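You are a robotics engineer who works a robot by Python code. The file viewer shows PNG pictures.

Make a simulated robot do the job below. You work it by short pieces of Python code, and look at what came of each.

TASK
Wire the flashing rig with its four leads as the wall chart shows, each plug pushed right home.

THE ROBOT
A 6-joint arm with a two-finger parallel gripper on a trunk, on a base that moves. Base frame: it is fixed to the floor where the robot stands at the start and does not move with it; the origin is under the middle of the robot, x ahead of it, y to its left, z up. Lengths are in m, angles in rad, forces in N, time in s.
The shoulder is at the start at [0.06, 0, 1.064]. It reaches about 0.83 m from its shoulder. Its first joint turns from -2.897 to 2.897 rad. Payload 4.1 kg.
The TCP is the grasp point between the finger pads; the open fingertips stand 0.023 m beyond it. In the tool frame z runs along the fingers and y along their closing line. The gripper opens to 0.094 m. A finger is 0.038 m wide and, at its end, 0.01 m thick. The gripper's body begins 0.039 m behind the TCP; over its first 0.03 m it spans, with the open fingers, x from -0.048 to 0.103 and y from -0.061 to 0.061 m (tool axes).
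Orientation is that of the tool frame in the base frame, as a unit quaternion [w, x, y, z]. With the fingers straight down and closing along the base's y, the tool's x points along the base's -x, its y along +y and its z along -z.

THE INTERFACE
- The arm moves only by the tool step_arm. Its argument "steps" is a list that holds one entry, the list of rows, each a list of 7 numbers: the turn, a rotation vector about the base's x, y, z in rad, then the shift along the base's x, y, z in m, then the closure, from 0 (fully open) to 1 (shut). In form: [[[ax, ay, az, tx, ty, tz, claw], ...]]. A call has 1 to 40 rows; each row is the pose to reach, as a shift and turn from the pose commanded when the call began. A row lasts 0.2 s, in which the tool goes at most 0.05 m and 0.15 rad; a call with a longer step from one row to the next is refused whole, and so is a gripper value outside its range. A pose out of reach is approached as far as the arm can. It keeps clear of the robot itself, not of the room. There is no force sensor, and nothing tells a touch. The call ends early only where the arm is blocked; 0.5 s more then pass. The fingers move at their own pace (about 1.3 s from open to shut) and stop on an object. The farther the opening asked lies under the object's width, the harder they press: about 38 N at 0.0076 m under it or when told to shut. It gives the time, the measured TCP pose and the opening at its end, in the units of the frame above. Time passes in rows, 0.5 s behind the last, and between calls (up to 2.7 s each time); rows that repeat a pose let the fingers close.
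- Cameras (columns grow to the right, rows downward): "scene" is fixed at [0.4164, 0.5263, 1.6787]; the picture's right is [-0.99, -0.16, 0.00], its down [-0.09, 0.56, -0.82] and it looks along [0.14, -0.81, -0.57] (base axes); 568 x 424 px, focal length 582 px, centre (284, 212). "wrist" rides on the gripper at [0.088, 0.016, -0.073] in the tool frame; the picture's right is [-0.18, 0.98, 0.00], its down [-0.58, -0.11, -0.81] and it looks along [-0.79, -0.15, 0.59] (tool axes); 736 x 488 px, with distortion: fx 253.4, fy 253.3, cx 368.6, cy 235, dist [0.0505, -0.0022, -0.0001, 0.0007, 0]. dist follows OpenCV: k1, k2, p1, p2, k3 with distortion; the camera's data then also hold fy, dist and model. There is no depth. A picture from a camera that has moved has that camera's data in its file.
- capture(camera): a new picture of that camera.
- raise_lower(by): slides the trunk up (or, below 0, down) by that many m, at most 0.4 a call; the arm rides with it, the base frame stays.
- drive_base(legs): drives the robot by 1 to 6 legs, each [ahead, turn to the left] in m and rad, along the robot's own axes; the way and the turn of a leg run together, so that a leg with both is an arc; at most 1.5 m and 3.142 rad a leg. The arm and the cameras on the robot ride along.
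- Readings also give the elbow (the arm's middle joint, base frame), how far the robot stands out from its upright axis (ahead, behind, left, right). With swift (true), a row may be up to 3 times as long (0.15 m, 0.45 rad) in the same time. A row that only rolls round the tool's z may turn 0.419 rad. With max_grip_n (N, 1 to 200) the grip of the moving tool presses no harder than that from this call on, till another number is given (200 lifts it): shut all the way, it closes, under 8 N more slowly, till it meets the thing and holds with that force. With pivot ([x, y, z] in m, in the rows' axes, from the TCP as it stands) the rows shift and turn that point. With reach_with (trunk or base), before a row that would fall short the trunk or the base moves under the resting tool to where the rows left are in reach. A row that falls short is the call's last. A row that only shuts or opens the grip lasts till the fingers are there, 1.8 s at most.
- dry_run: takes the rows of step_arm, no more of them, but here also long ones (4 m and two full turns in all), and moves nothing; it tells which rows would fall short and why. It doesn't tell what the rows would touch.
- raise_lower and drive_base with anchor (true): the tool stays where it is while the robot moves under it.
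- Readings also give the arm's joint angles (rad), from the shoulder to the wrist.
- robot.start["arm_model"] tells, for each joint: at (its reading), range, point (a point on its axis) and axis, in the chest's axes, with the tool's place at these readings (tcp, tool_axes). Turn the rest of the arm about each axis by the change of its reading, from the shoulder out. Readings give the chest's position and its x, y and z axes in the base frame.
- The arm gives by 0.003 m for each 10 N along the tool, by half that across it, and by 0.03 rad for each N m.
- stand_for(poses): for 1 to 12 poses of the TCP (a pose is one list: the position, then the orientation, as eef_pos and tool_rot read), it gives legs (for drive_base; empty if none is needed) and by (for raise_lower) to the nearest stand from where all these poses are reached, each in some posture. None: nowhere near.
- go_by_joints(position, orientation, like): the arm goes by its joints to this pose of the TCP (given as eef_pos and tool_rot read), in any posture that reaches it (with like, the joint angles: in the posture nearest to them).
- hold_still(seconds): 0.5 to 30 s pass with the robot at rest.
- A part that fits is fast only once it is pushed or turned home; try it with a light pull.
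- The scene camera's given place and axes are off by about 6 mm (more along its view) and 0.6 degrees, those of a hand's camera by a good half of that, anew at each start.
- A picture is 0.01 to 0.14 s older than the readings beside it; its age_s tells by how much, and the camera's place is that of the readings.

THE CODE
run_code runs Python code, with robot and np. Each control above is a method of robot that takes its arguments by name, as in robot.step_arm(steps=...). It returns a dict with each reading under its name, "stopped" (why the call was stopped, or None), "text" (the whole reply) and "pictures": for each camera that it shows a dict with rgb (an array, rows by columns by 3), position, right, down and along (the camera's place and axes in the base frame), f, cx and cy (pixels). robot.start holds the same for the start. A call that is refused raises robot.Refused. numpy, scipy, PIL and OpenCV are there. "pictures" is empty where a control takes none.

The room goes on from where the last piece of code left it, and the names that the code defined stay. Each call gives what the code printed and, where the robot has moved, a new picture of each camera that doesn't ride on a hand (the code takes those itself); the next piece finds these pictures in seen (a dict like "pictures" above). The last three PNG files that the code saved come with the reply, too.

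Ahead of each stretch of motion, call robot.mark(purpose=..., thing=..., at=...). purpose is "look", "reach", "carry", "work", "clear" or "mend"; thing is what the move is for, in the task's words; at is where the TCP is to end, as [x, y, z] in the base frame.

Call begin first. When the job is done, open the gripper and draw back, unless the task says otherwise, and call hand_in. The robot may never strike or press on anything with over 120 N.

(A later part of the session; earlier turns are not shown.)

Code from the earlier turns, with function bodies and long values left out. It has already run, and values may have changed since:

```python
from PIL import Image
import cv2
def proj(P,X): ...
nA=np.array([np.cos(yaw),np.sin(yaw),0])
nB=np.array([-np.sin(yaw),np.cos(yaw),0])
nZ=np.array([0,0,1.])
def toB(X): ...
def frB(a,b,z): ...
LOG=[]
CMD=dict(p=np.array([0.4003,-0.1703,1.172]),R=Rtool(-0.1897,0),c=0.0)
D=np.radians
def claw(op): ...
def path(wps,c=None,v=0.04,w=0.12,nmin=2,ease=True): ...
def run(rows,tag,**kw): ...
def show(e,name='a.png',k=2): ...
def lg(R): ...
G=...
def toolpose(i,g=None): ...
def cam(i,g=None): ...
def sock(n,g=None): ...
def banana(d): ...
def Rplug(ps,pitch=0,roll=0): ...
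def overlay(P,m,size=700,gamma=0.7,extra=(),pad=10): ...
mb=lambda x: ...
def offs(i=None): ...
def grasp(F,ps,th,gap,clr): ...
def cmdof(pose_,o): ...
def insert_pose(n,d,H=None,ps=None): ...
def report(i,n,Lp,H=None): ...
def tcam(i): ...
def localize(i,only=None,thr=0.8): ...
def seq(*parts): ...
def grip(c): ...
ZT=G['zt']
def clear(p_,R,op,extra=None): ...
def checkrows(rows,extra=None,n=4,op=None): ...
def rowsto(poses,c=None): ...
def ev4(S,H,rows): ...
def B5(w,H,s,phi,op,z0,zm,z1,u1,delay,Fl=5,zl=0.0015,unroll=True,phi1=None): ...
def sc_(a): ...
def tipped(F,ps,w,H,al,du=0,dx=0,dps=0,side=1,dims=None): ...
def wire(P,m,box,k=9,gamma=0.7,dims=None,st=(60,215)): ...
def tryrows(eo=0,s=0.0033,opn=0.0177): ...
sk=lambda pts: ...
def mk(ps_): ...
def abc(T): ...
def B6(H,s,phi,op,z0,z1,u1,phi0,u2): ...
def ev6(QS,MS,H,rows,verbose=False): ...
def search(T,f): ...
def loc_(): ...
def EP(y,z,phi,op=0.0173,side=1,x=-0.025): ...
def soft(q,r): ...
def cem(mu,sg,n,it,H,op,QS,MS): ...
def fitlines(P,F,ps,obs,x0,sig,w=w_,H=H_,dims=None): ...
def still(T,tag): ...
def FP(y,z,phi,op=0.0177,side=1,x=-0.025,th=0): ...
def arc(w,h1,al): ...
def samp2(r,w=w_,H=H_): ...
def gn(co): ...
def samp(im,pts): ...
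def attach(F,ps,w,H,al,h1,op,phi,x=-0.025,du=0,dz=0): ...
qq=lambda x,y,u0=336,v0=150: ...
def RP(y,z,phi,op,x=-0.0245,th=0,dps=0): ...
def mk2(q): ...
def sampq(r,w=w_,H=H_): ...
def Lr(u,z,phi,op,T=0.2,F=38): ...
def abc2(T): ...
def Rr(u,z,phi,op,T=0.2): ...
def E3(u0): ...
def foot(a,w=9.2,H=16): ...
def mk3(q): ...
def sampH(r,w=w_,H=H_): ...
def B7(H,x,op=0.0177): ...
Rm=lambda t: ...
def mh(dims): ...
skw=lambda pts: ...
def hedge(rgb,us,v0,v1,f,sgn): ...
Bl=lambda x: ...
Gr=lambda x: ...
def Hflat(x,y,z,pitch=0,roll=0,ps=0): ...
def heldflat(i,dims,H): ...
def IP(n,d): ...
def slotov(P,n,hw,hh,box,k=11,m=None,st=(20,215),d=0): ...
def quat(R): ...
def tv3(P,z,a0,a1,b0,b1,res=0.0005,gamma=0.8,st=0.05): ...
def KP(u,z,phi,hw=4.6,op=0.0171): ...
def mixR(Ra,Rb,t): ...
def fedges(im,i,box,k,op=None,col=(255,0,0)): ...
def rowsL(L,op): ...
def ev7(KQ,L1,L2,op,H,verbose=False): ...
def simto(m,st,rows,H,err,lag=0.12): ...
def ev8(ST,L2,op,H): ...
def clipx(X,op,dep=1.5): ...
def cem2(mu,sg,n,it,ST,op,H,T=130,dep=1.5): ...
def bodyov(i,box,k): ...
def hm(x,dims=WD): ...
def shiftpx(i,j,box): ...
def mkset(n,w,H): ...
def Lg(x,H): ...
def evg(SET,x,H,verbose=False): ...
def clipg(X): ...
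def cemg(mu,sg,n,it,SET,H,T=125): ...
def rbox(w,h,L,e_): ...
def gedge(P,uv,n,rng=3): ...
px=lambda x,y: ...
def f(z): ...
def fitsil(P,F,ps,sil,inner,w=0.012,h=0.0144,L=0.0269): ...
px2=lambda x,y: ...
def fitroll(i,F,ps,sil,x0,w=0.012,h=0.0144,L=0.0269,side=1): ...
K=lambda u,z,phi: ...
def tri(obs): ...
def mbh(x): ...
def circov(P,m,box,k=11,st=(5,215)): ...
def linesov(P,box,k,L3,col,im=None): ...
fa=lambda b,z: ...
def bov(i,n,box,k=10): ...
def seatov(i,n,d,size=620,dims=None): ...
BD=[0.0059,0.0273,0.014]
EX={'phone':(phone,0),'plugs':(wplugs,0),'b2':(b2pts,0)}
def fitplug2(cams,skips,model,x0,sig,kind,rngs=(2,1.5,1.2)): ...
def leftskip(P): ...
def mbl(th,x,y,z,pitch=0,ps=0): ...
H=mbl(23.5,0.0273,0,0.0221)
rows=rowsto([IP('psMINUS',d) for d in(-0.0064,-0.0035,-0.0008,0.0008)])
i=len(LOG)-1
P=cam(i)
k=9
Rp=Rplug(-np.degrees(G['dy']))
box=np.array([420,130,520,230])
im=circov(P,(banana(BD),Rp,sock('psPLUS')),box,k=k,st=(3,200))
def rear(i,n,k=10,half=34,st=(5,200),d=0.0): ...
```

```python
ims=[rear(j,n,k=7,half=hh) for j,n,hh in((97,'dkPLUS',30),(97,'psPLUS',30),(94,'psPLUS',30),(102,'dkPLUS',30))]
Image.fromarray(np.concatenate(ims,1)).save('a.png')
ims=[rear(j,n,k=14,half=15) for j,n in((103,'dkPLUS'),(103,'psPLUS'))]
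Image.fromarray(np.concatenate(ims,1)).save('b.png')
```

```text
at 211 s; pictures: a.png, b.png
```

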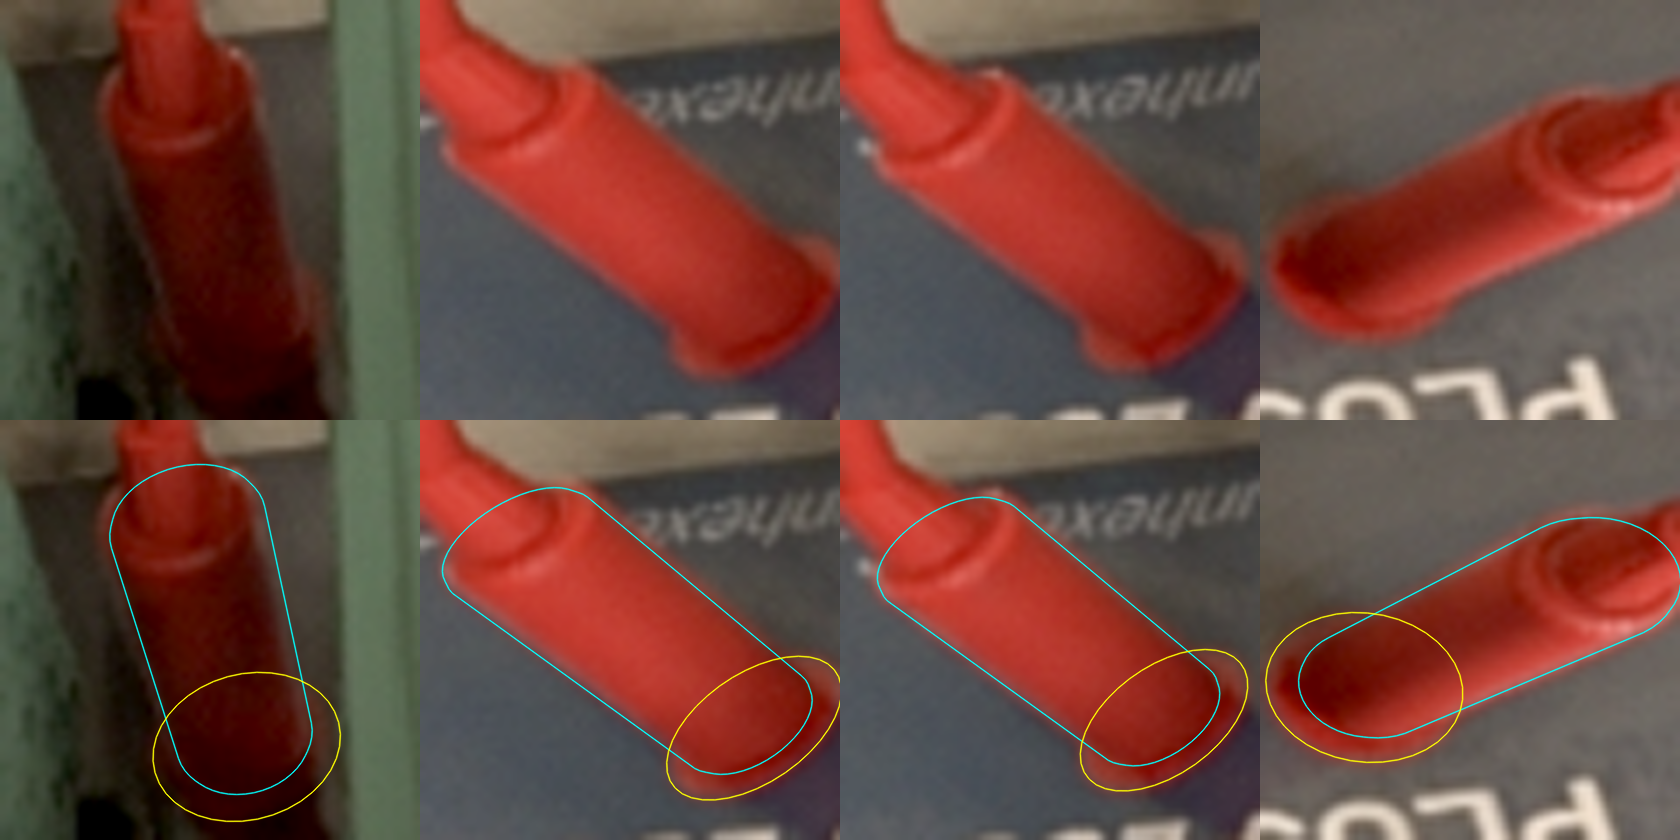

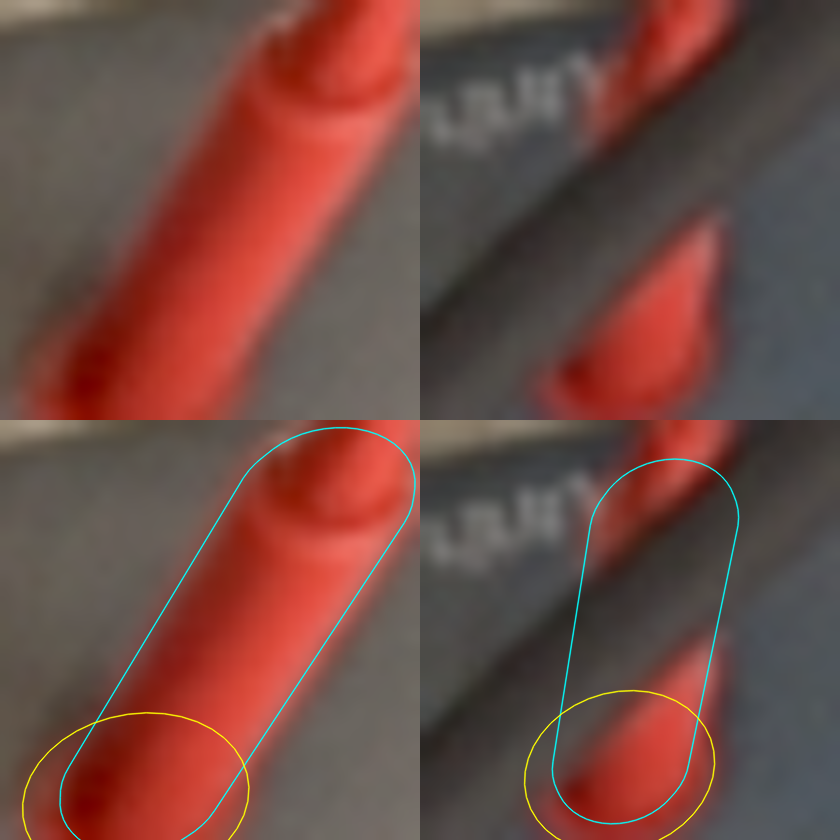

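```python
av=np.mean([robot.capture(camera='scene')['pictures']['scene']['rgb'].astype(float) for _ in range(6)],0)
Ps=dict(cam('S'),rgb=av.astype(np.uint8))
Image.fromarray(tv3(Ps,ZT+0.006,0.54,0.67,-0.50,-0.34,res=0.00016,st=0.02)).save('a.png')
xb2=np.array([0.6125,-0.3935,0.006,60,0,*BD])
Image.fromarray(overlay(Ps,mb(xb2),size=800,pad=12)).save('b.png')
```

```text
at 211 s; pictures: a.png, b.png
```

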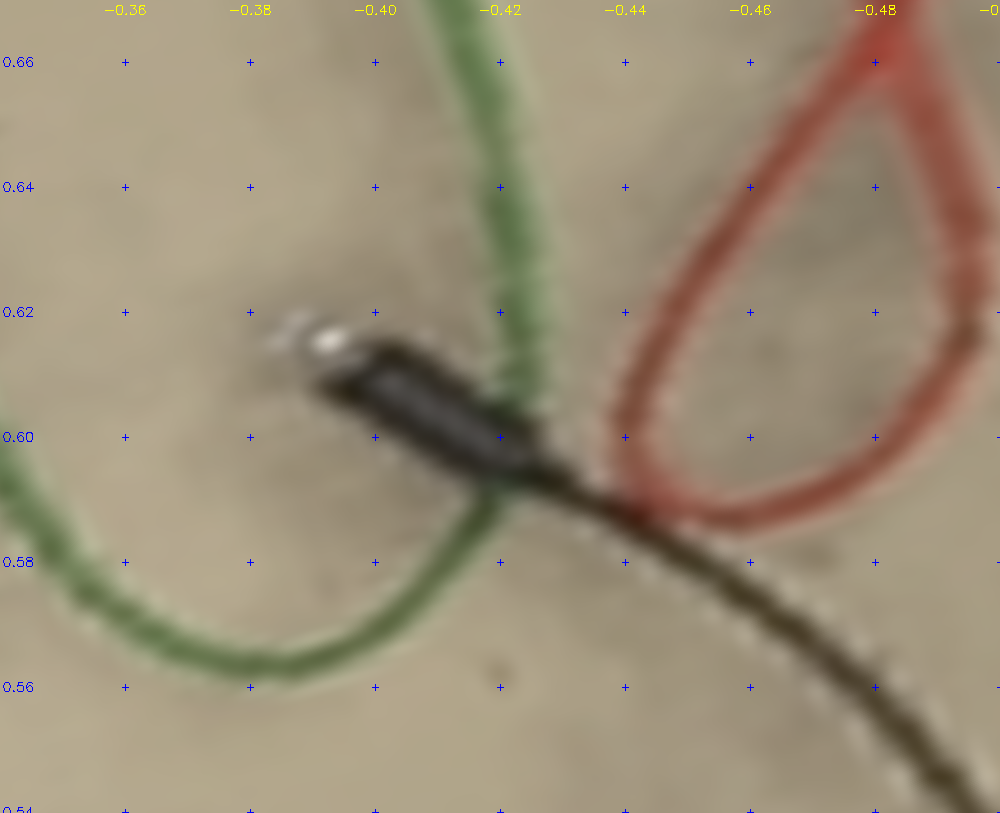

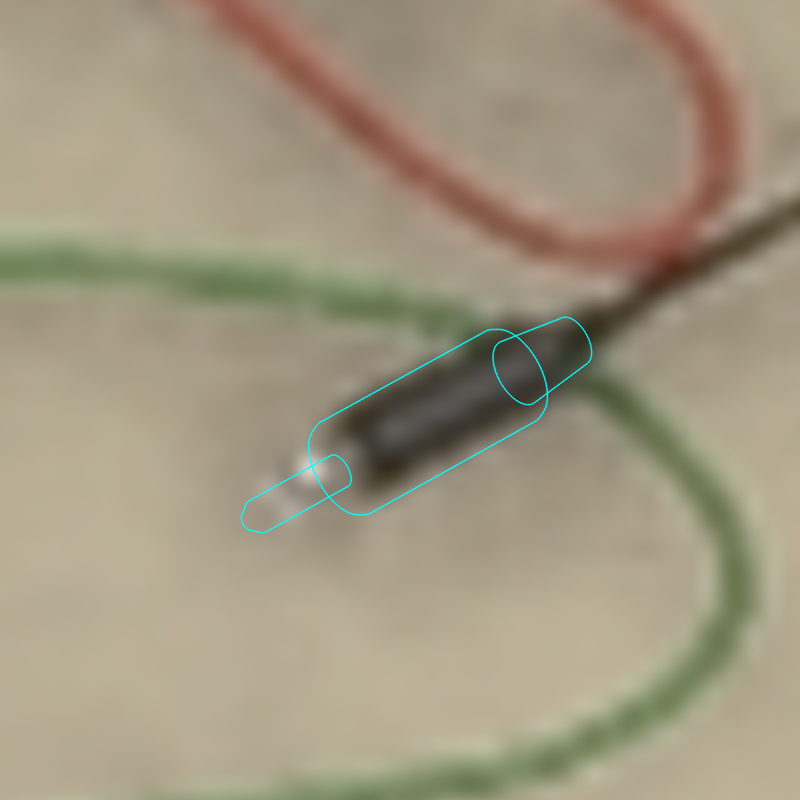

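```python
xb2=np.array([0.611,-0.397,0.006,62,0,*BD])
pg,Rg=grasp(frB(xb2[0],xb2[1],0),62,0,0.005,0.002)
pre=pg+nZ*0.028
Rc=CMD['R'];pc=CMD['p']
wps=[(pc+frB(-0.010,0,0.026),Rc),(frB(0.675,-0.60,0.905),mixR(Rc,Rg,0.22)),(frB(0.615,-0.46,0.885),mixR(Rc,Rg,0.82)),(pre,Rg)]
rows=path(wps,c=claw(0.030),v=0.035,w=0.13)
EX2={'phone':EX['phone'],'plugs':EX['plugs'],'b1':(np.array([sock('psMINUS')-nA*d for d in np.arange(0,0.036,0.003)]),0.006)}
print(len(rows));checkrows(rows,extra=EX2,n=6);print(np.round([toB(CMD['p']+r_[3:6]) for r_ in rows],3))
print(robot.dry_run(steps=[rows.tolist()])['text'])
```

```text
13
clearance mm [(('fingers', 'ps'), 3.7), (('block', 'ps'), 4.5), (('fingers', 'b1'), 7.6), (('rail', 'ps'), 22.7), (('fingers', 'bench'), 30.0), (('rail', 'b1'), 61.4)]
[[ 0.727 -0.647  0.873]
 [ 0.717 -0.646  0.891]
 [ 0.696 -0.627  0.901]
 [ 0.676 -0.601  0.905]
 [ 0.663 -0.578  0.904]
 [ 0.652 -0.556  0.903]
 [ 0.643 -0.532  0.9  ]
 [ 0.633 -0.509  0.896]
 [ 0.625 -0.486  0.891]
 [ 0.616 -0.463  0.886]
 [ 0.607 -0.44   0.873]
 [ 0.602 -0.423  0.858]
 [ 0.6   -0.418  0.854]]
every row is in reach
at 211 s; pictures: scene
```

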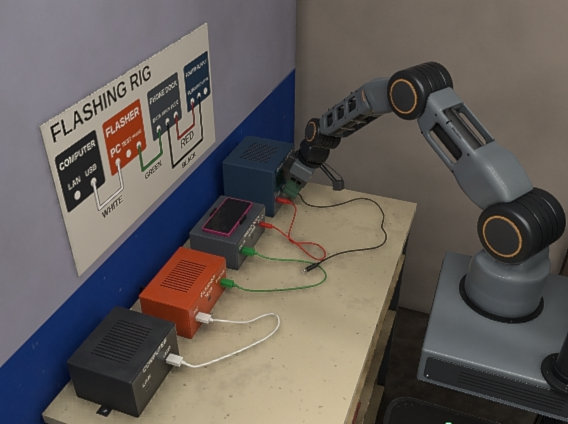

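```python
robot.mark(purpose='reach',thing='black lead\'s second plug',at=pg.tolist())
e=run(rows,'pre b2');i=len(LOG)-1
localize(i,['dkMINUS','TEST'])
show(e,'c.png')
Image.fromarray(overlay(cam(i),mb(xb2),size=900,pad=30)).save('a.png')
```

```text
112 pre b2 rows 13 t 214.3 stopped None cmd [ 0.5997 -0.4182  0.8538] err mm [-0.  -1.4  0.6] rot mrad [3.2 2.4 1.7] open 0.0301 trunk [-0.492, 0.098]
loc 112 specks 15 [] corr [-0.5 -0.1  0.2  0.1 -0.   0.3] med px 0.16
at 214 s; pictures: scene, c.png, a.png
```

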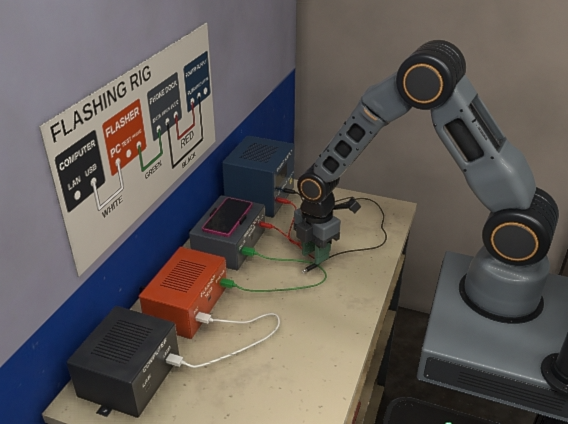

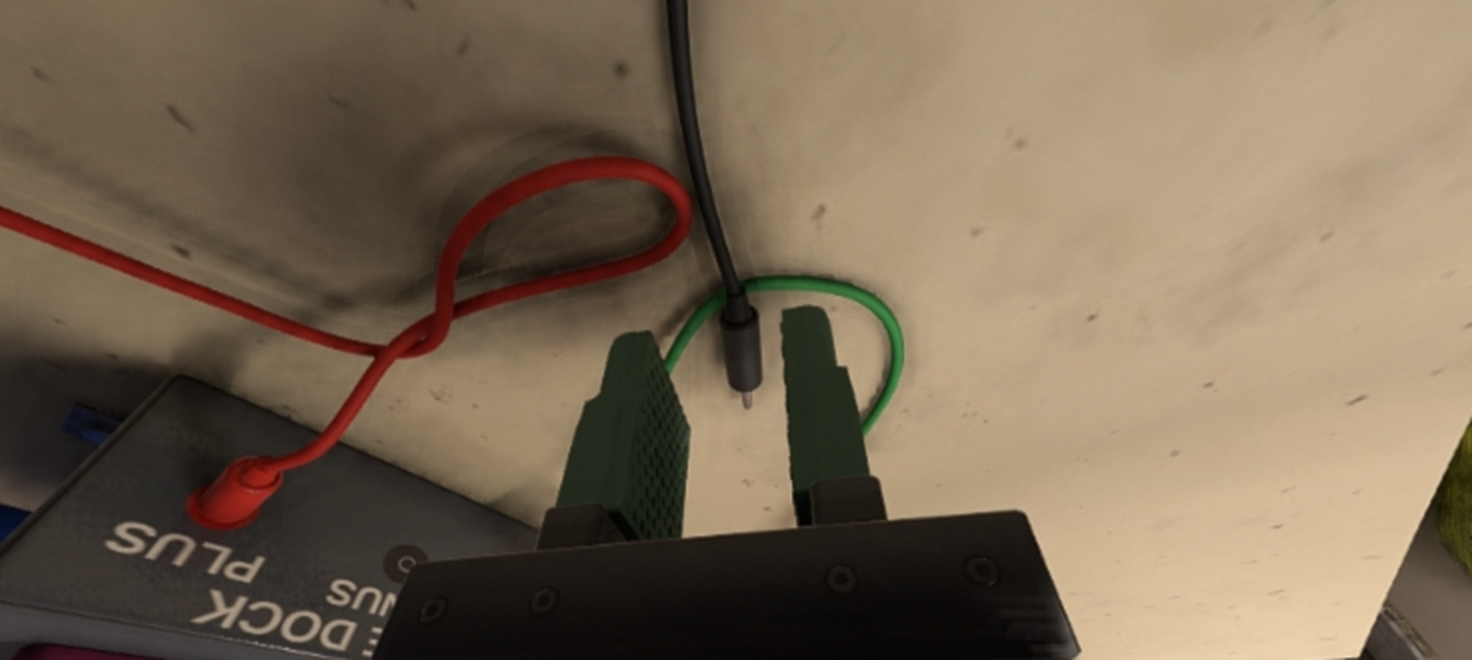

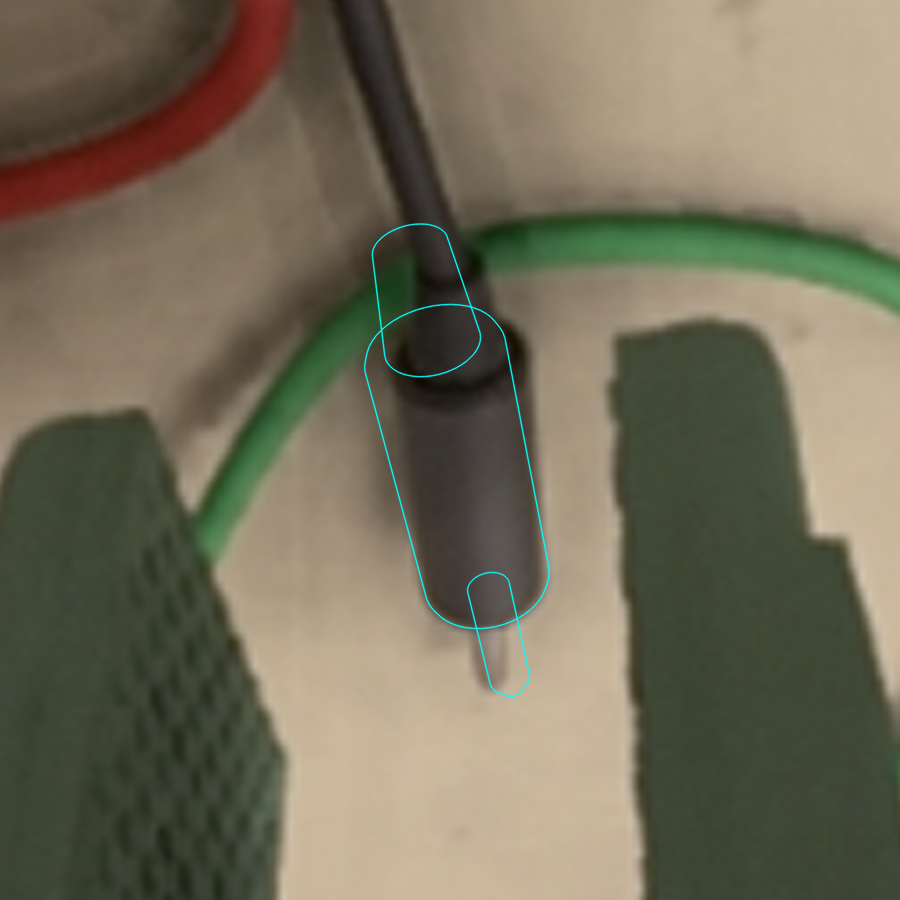

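```python
P=cam(112)
x0=np.array([0.6115,-0.397,0.0059,56.5,-3,*BD])
for sg in([0.003,0.003,0.0003,6,5,0.00005,0.0002,1e-6],[0.003,0.003,0.003,6,5,0.00005,0.0002,1e-6]):
    x=fitplug2([P],[None],mb,x0,sg,'black',rngs=(3,2,1.5,1.2))
    x=fitplug2([P,Ps],[None,None],mb,x,sg,'black',rngs=(2,1.5,1.2))
xs=x
Image.fromarray(np.concatenate([overlay(P,mb(x),size=800,pad=10),overlay(Ps,mb(x),size=800,pad=6)],1)).save('a.png')
```

```text
fit [ 0.6115 -0.3971  0.0058 56.2894 -3.0065  0.0058  0.0273  0.014 ] [68] 0.04
fit [ 0.6115 -0.3971  0.0059 56.2383 -3.1099  0.0058  0.0272  0.014 ] [70, 19] 0.06
fit [ 0.6124 -0.3959  0.0043 56.3194 -1.9808  0.0059  0.0273  0.014 ] [69] 0.06
fit [ 0.6115 -0.3971  0.0058 56.2549 -3.2008  0.0058  0.0273  0.014 ] [70, 19] 0.06
at 214 s; pictures: a.png
```

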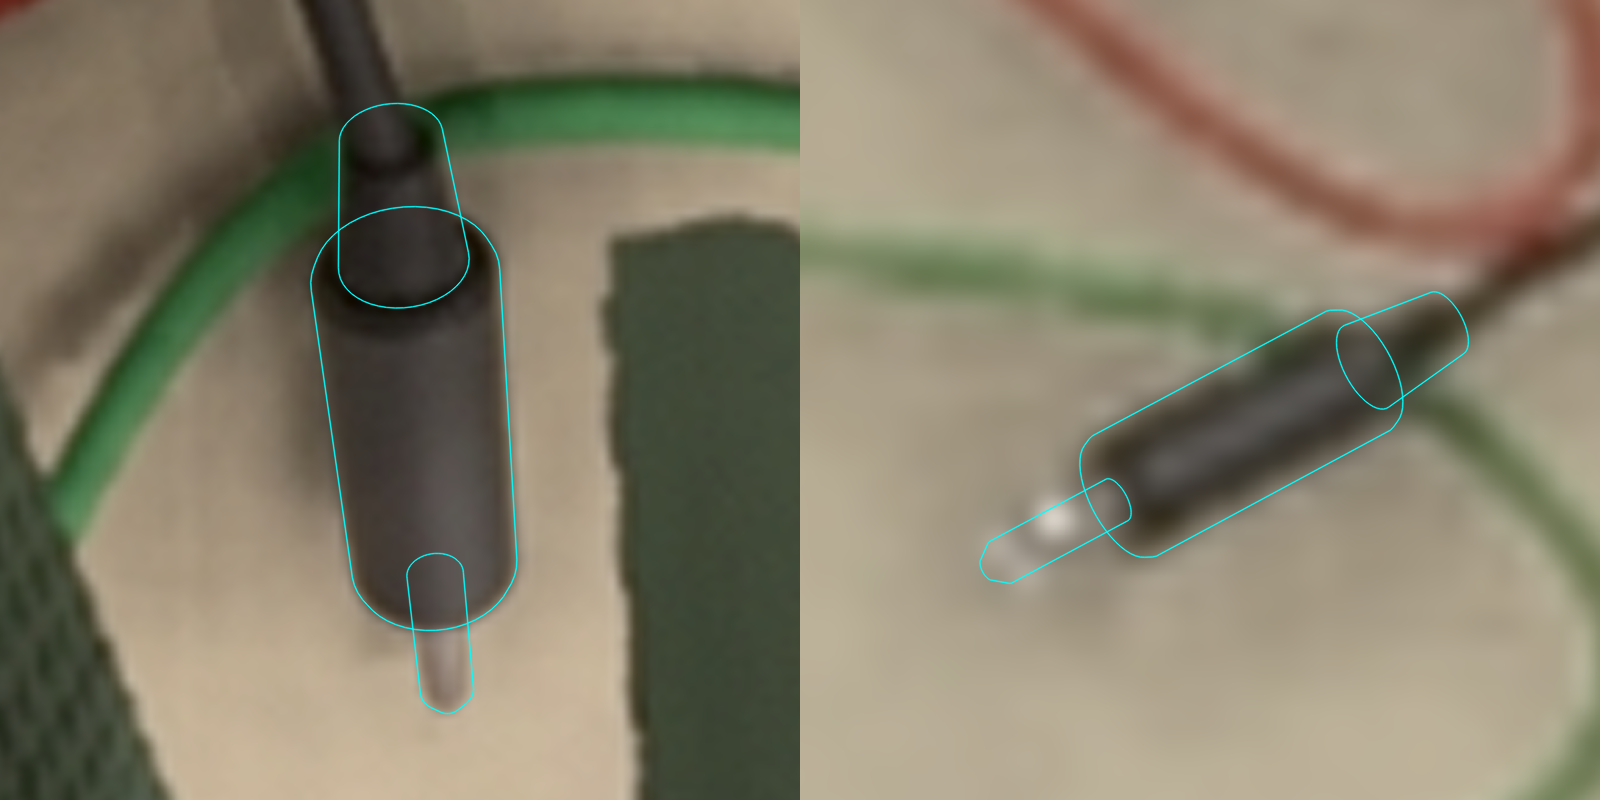

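```python
xb2=xs.copy();xb2[5:]=BD
f_=Rplug(xb2[3])[:,0];l_=Rplug(xb2[3])[:,1];F0=frB(xb2[0],xb2[1],ZT)
def plugtop(P,z,res=0.0001):
    xx=np.arange(0.02,-0.06,-res);yy=np.arange(0.04,-0.04,-res);Y,X=np.meshgrid(yy,xx)
    W=F0+X[...,None]*f_+Y[...,None]*l_+z*nZ;uv=proj(P,W.reshape(-1,3)).reshape(*X.shape,2).astype(np.float32)
    im=cv2.remap((255*(P['rgb']/255.)**0.8).astype(np.uint8),uv[...,0],uv[...,1],cv2.INTER_CUBIC)
    for x in np.arange(-0.05,0.02,0.01):
        r_=int(round((0.02-x)/res));cv2.putText(im,'%d'%round(1000*x),(2,r_+4),0,0.45,(0,0,255),1)
        for y in np.arange(-0.03,0.04,0.01):
            c_=int(round((0.04-y)/res));cv2.line(im,(c_-4,r_),(c_+4,r_),(0,0,255),1);cv2.line(im,(c_,r_-4),(c_,r_+4),(0,0,255),1)
    return im
Image.fromarray(np.concatenate([plugtop(P,0.0021),plugtop(Ps,0.0021)],1)).save('a.png')
for th in(0,-2,-4,-6):
    Ht=mbl(th,0.019*np.cos(D(th))+0.0195*np.sin(D(th))+0.005,0,0.0195*np.cos(D(th))-0.024*np.sin(D(th))*0)
    p_,R_=insert_pose('dkMINUS',-0.001,Ht)
    print(th,[(k,round(1000*v,1)) for k,v in sorted(clear(p_,R_,0.026,{'phone':EX['phone']}).items(),key=lambda t:t[1])[:4]])
```

```text
0 [(('fingers', 'dock'), 4.0), (('block', 'phone'), 11.3), (('rail', 'phone'), 13.5), (('rail', 'dock'), 16.3)]
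-2 [(('fingers', 'dock'), 2.5), (('block', 'phone'), 9.8), (('rail', 'phone'), 11.3), (('rail', 'dock'), 15.4)]
-4 [(('fingers', 'dock'), 1.0), (('block', 'phone'), 8.4), (('rail', 'phone'), 9.1), (('rail', 'dock'), 14.4)]
-6 [(('fingers', 'dock'), -0.4), (('rail', 'phone'), 6.9), (('block', 'phone'), 7.0), (('fingers', 'phone'), 12.8)]
at 214 s; pictures: a.png
```

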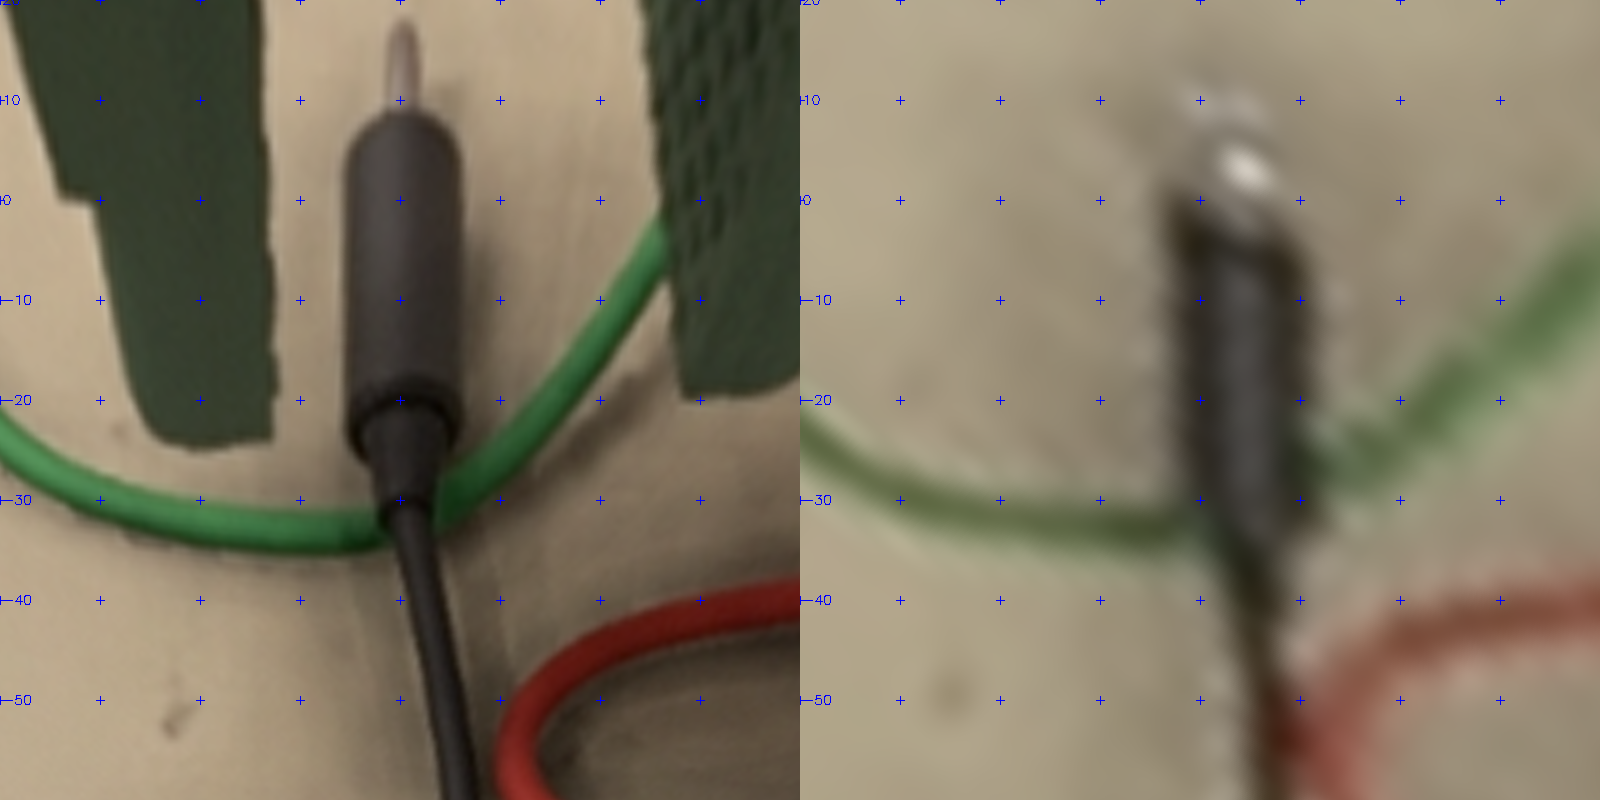

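```python
o=offs(112)
pg,Rg=grasp(frB(xb2[0],xb2[1],0),xb2[3],-4,0.0045,0.0050)
pgc,Rgc=cmdof((pg,Rg),o)
print(toB(pg),toB(pgc))
robot.mark(purpose='reach',thing='black lead\'s second plug',at=pg.tolist())
rows=path([(pgc+nZ*0.012,Rgc),(pgc,Rgc)],c=claw(0.022),v=0.009,w=0.05)
print(len(rows))
e=run(rows,'at b2');i=len(LOG)-1
localize(i,['dkMINUS'])
R_,q_=toolpose(i);print('tool-target mm',np.round(1000*Rplug(xb2[3]).T@(q_-pg),2),np.round(np.degrees(Rplug(xb2[3]).T@lg(R_@Rg.T)),2))
Image.fromarray(overlay(cam(i),mb(xb2),size=900,pad=30)).save('a.png')
```

```text
[ 0.5994 -0.4153  0.8274] [ 0.5997 -0.4138  0.8271]
6
113 at b2 rows 6 t 215.9 stopped None cmd [ 0.5997 -0.4138  0.8271] err mm [-1.3 -1.7  0.5] rot mrad [ 0.6  1.3 -5.4] open 0.022 trunk [-0.492, 0.098]
loc 113 specks 15 [] corr [-0.6 -0.4 -1.   0.7  0.3  0.1] med px 0.17
tool-target mm [ 0.24  0.2  -0.37] [-0.17  0.06 -0.45]
at 216 s; pictures: scene, a.png
```

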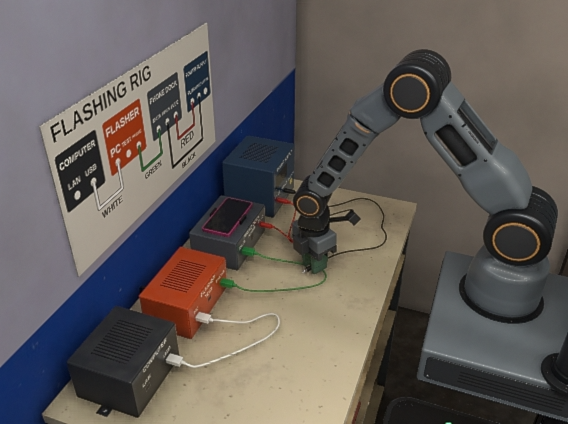

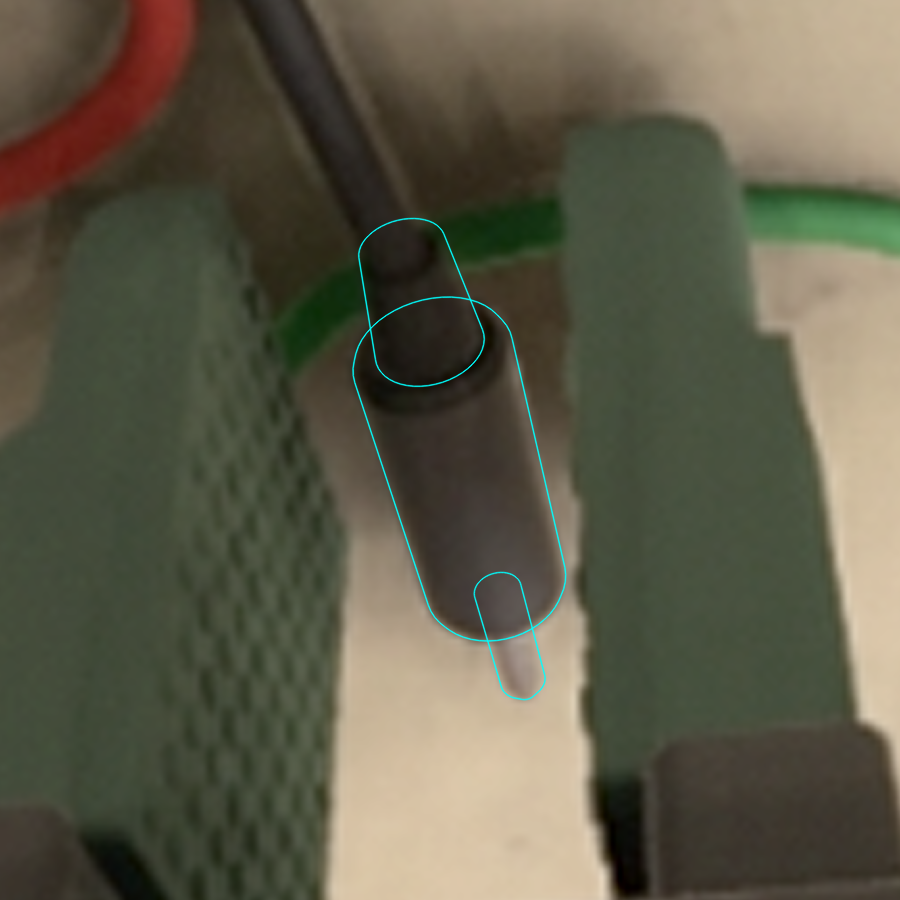

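```python
print(LOG[92]['cmd']['c'],LOG[100]['cmd']['c'])
x113=fitplug2([cam(112),cam(113)],[None,None],mb,xb2,[0.003,0.003,0.0003,3,3,0.00005,0.0002,1e-6],'black',rngs=(1.5,1.2))
e=run(seq(grip(LOG[92]['cmd']['c'])),'grip b2');i=len(LOG)-1
localize(i,['dkMINUS'])
R_,q_=toolpose(i);print('tool-target mm',np.round(1000*Rplug(xb2[3]).T@(q_-pg),2),np.round(np.degrees(Rplug(xb2[3]).T@lg(R_@Rg.T)),2))
box=np.array([325,150,410,260])
Image.fromarray(np.concatenate([wire(cam(i),None,box,k=9,st=(3,140)),circov(cam(i),mb(x113),box,k=9,st=(3,140))],1)).save('a.png')
```

```text
1.0 1.0
fit [ 0.6111 -0.3976  0.0066 56.1281 -3.7778  0.0057  0.0273  0.014 ] [68, 83] 0.16
114 grip b2 rows 1 t 216.6 stopped None cmd [ 0.5997 -0.4138  0.8271] err mm [-1.1 -1.6  0.7] rot mrad [ 1.7 -0.3 -5.3] open 0.0102 trunk [-0.492, 0.098]
loc 114 specks 18 [] corr [-1.5 -0.9 -0.9  0.5  0.4  0.1] med px 0.18
tool-target mm [ 0.42  0.27 -0.1 ] [-0.28 -0.   -0.43]
at 217 s; pictures: scene, a.png
```

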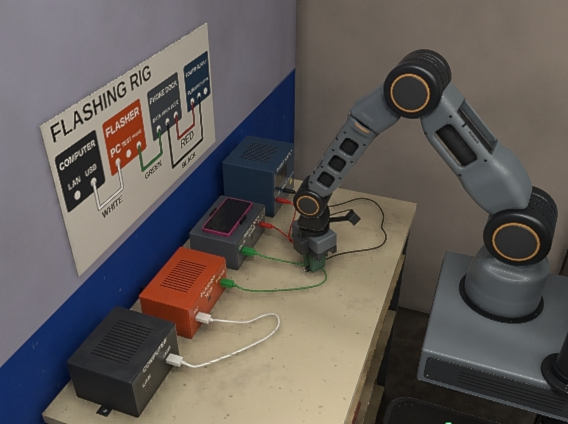

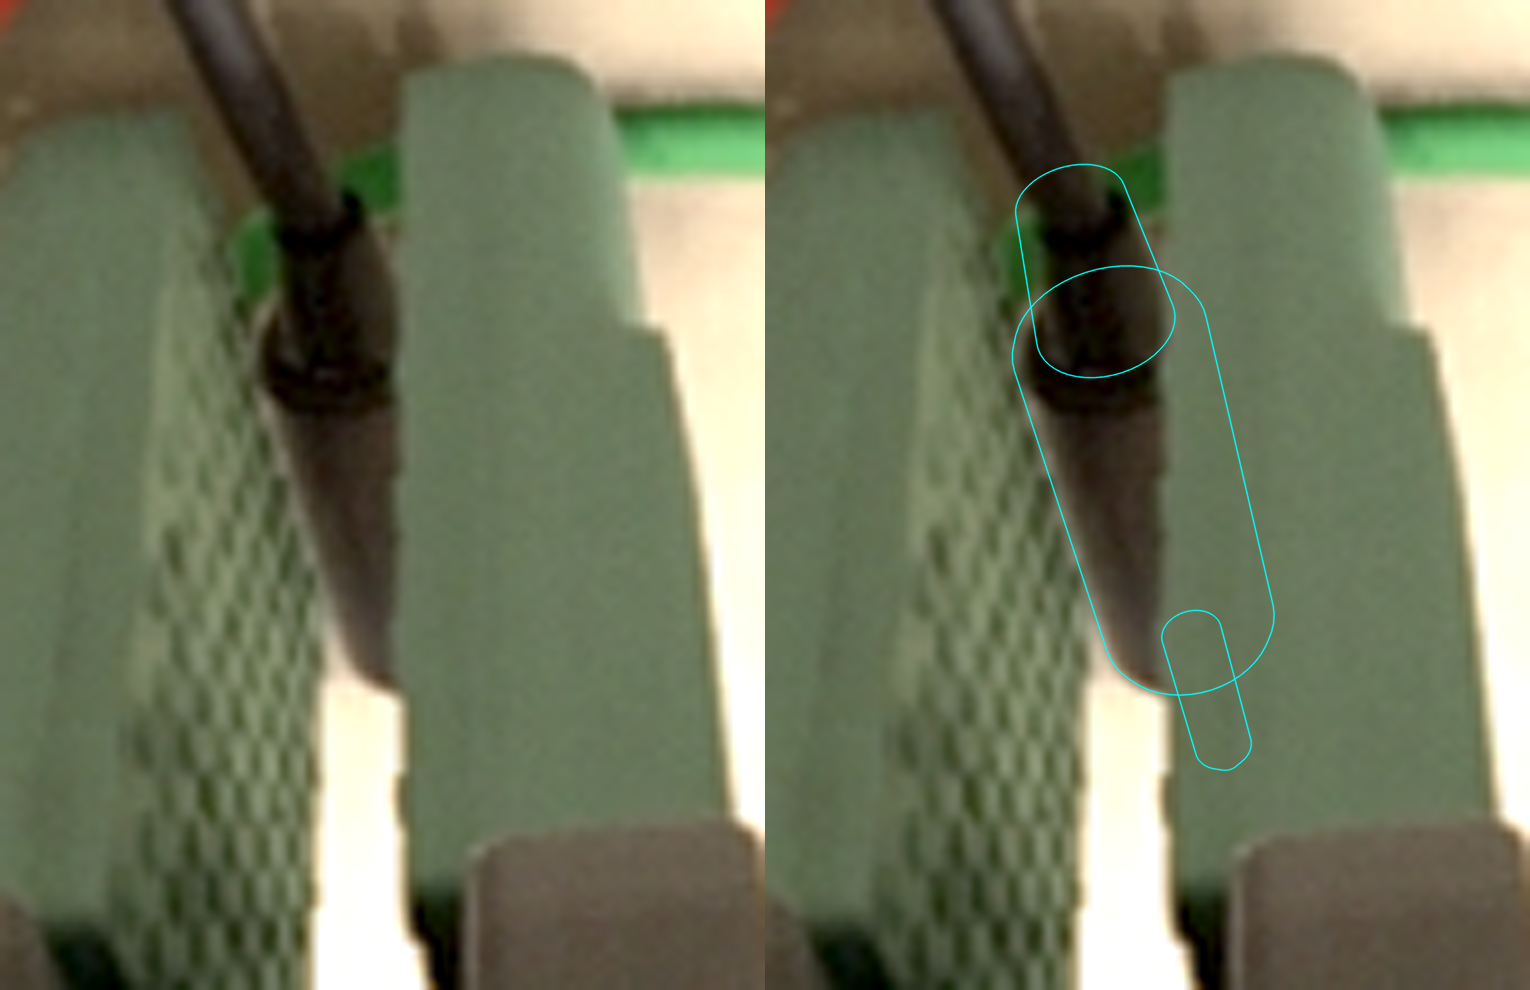

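```python
R_,q_=toolpose(114);m_=mb(np.r_[xb2[0],xb2[1],0.0059,xb2[3],-3.3,BD])
Rin=R_.T@m_[1];pin_=R_.T@(m_[2]-q_);print(np.round(1000*pin_,2),np.round(Rin,4))
pit=np.degrees(np.arcsin(Rin[2,0]));print('pitch in tool (down+)',pit)
H=Hflat(-pin_[0],0,pin_[2],pitch=pit);print(H)
dS=np.zeros(3);o=offs(93)
p20,R20=IP('dkMINUS',0.02);print(toB(p20))
Rc=CMD['R'];pc=CMD['p']
robot.mark(purpose='carry',thing='black lead\'s second plug to DOCK MINUS',at=p20.tolist())
rows=path([(pc+frB(0.003,0,0.022),mixR(Rc,R20,0.03)),(frB(0.635,-0.42,0.868),mixR(Rc,R20,0.55)),(p20-nA*0.025+nZ*0.002,mixR(Rc,R20,0.97)),(p20,R20)],v=0.018,w=0.12)
EX2['red']=(np.array([sock('dkPLUS')-nA*d for d in np.arange(0,0.036,0.003)]),0.006)
print(len(rows));checkrows(rows,extra=EX2,n=6,op=0.0102);print(np.round([toB(CMD['p']+r_[3:6]) for r_ in rows],4))
print(robot.dry_run(steps=[rows.tolist()])['text'])
```

```text
[-22.82  -0.01  19.07] [[-0.9999  0.0079  0.0121]
 [ 0.0078  1.     -0.0045]
 [-0.0122 -0.0044 -0.9999]]
pitch in tool (down+) -0.6971765452955447
(array([[-0.9999,  0.    ,  0.0122],
       [ 0.    ,  1.    ,  0.    ],
       [-0.0122,  0.    , -0.9999]]), array([-0.0228,  0.    ,  0.0191]))
[ 0.7166 -0.4254  0.8602]
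13
clearance mm [(('fingers', 'bench'), 7.9), (('block', 'phone'), 13.4), (('fingers', 'dock'), 22.2), (('block', 'dock'), 22.7), (('rail', 'dock'), 22.7), (('fingers', 'plugs'), 28.1)]
[[ 0.6002 -0.4137  0.8331]
 [ 0.6021 -0.4138  0.8469]
 [ 0.6058 -0.4141  0.8546]
 [ 0.6116 -0.4153  0.8604]
 [ 0.6189 -0.4169  0.8648]
 [ 0.6276 -0.4187  0.8674]
 [ 0.6373 -0.4203  0.868 ]
 [ 0.6506 -0.4221  0.8669]
 [ 0.6669 -0.4238  0.865 ]
 [ 0.684  -0.425   0.863 ]
 [ 0.7005 -0.4256  0.8615]
 [ 0.7128 -0.4255  0.8605]
 [ 0.7166 -0.4254  0.8602]]
every row is in reach
at 217 s; pictures: scene
```

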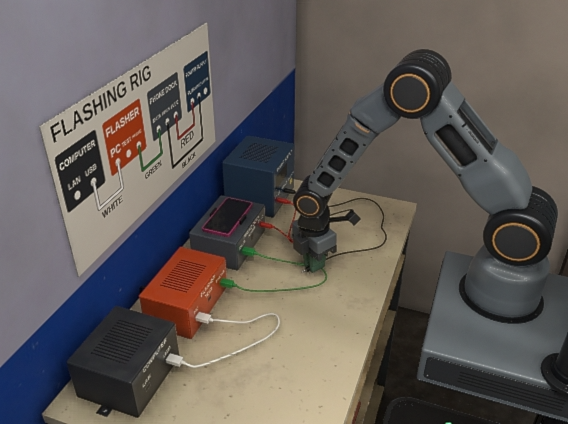

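```python
e=run(rows,'dkMINUS 20');i=len(LOG)-1
localize(i,['EARTH','TEST']);report(i,'dkMINUS',0.014,H)
show(e,'c.png')
box=np.array([325,150,410,270])
Image.fromarray(np.concatenate([circov(tcam(114),(banana(BD),*H),box,k=7,st=(3,140)),bov(i,'dkMINUS',box,k=7)],1)).save('a.png')
```

```text
115 dkMINUS 20 rows 13 t 219.7 stopped None cmd [ 0.7166 -0.4254  0.8602] err mm [-1.3 -0.9 -0.2] rot mrad [ 6.1 -3.9 -4.2] open 0.0102 trunk [-0.492, 0.098]
loc 115 specks 8 ['EARTH'] corr [-1.2  0.6  0.8 -0.1 -0.4 -0.2] med px 0.18
view 115 shoulder-sock mm [-19.92   0.62   0.33] tip-sock [-5.92  0.57  0.42] roll,pitch(down+),yaw [-0.04 -0.39  0.1 ] | tool-cmd [-1.14 -0.97  0.13] [ 5.7 -2.5 -3.2]
at 220 s; pictures: scene, c.png, a.png
```

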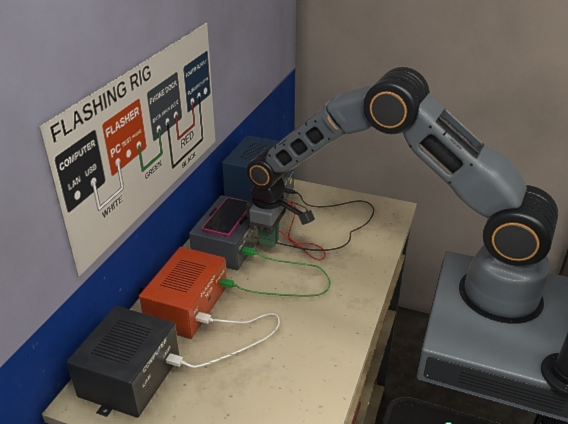

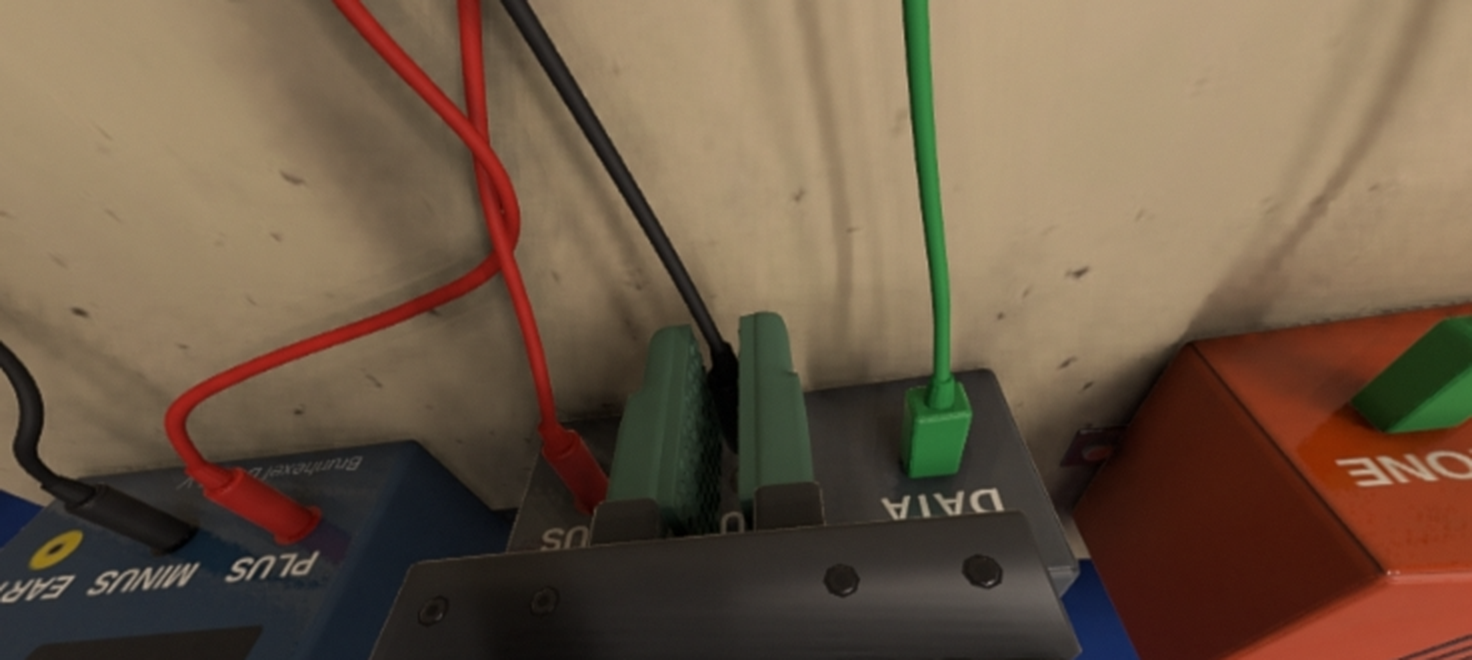

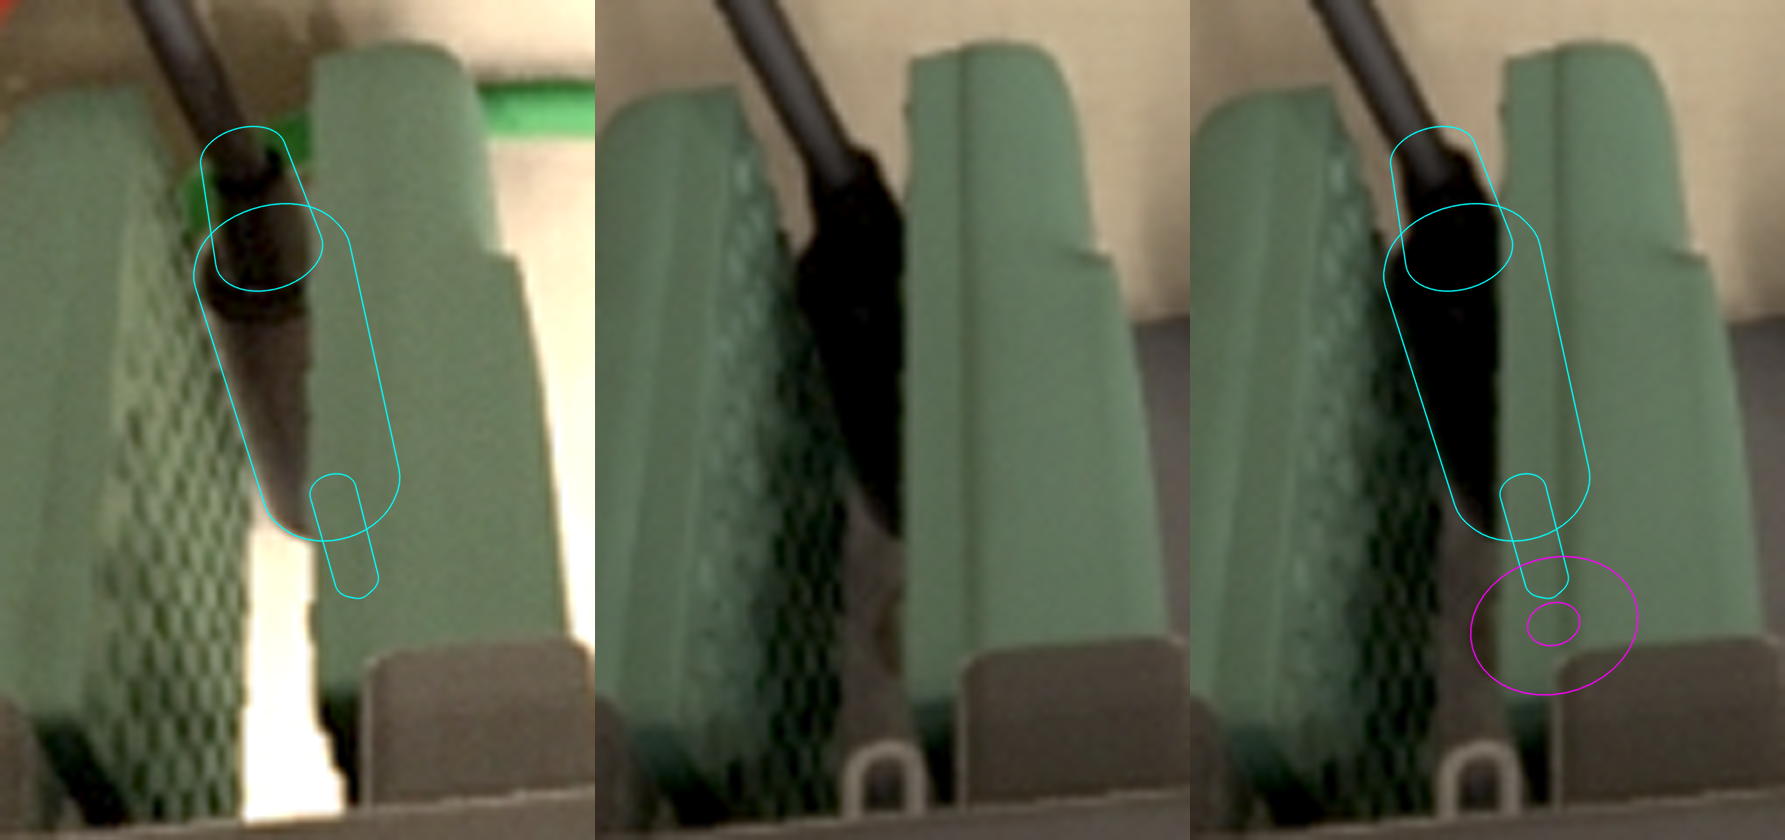

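```python
box=np.array([335,155,395,245])
Hr=Hflat(0.0245,0,0.0190)
H2=Hflat(0.0228,0,0.0191,pitch=pit+2)
Image.fromarray(np.concatenate([circov(tcam(93),(banana(BD),*Hr),box,k=9,st=(3,140)),circov(tcam(115),(banana(BD),*H),box,k=9,st=(3,110)),circov(tcam(115),(banana(BD),*H2),box,k=9,st=(3,110))],1)).save('a.png')
ims=[rear(115,n,k=9,half=36,st=s_) for n,s_ in(('psMINUS',(3,110)),('psPLUS',(5,200)))]
Image.fromarray(np.concatenate(ims,1)).save('b.png')
```

```text
at 220 s; pictures: a.png, b.png
```

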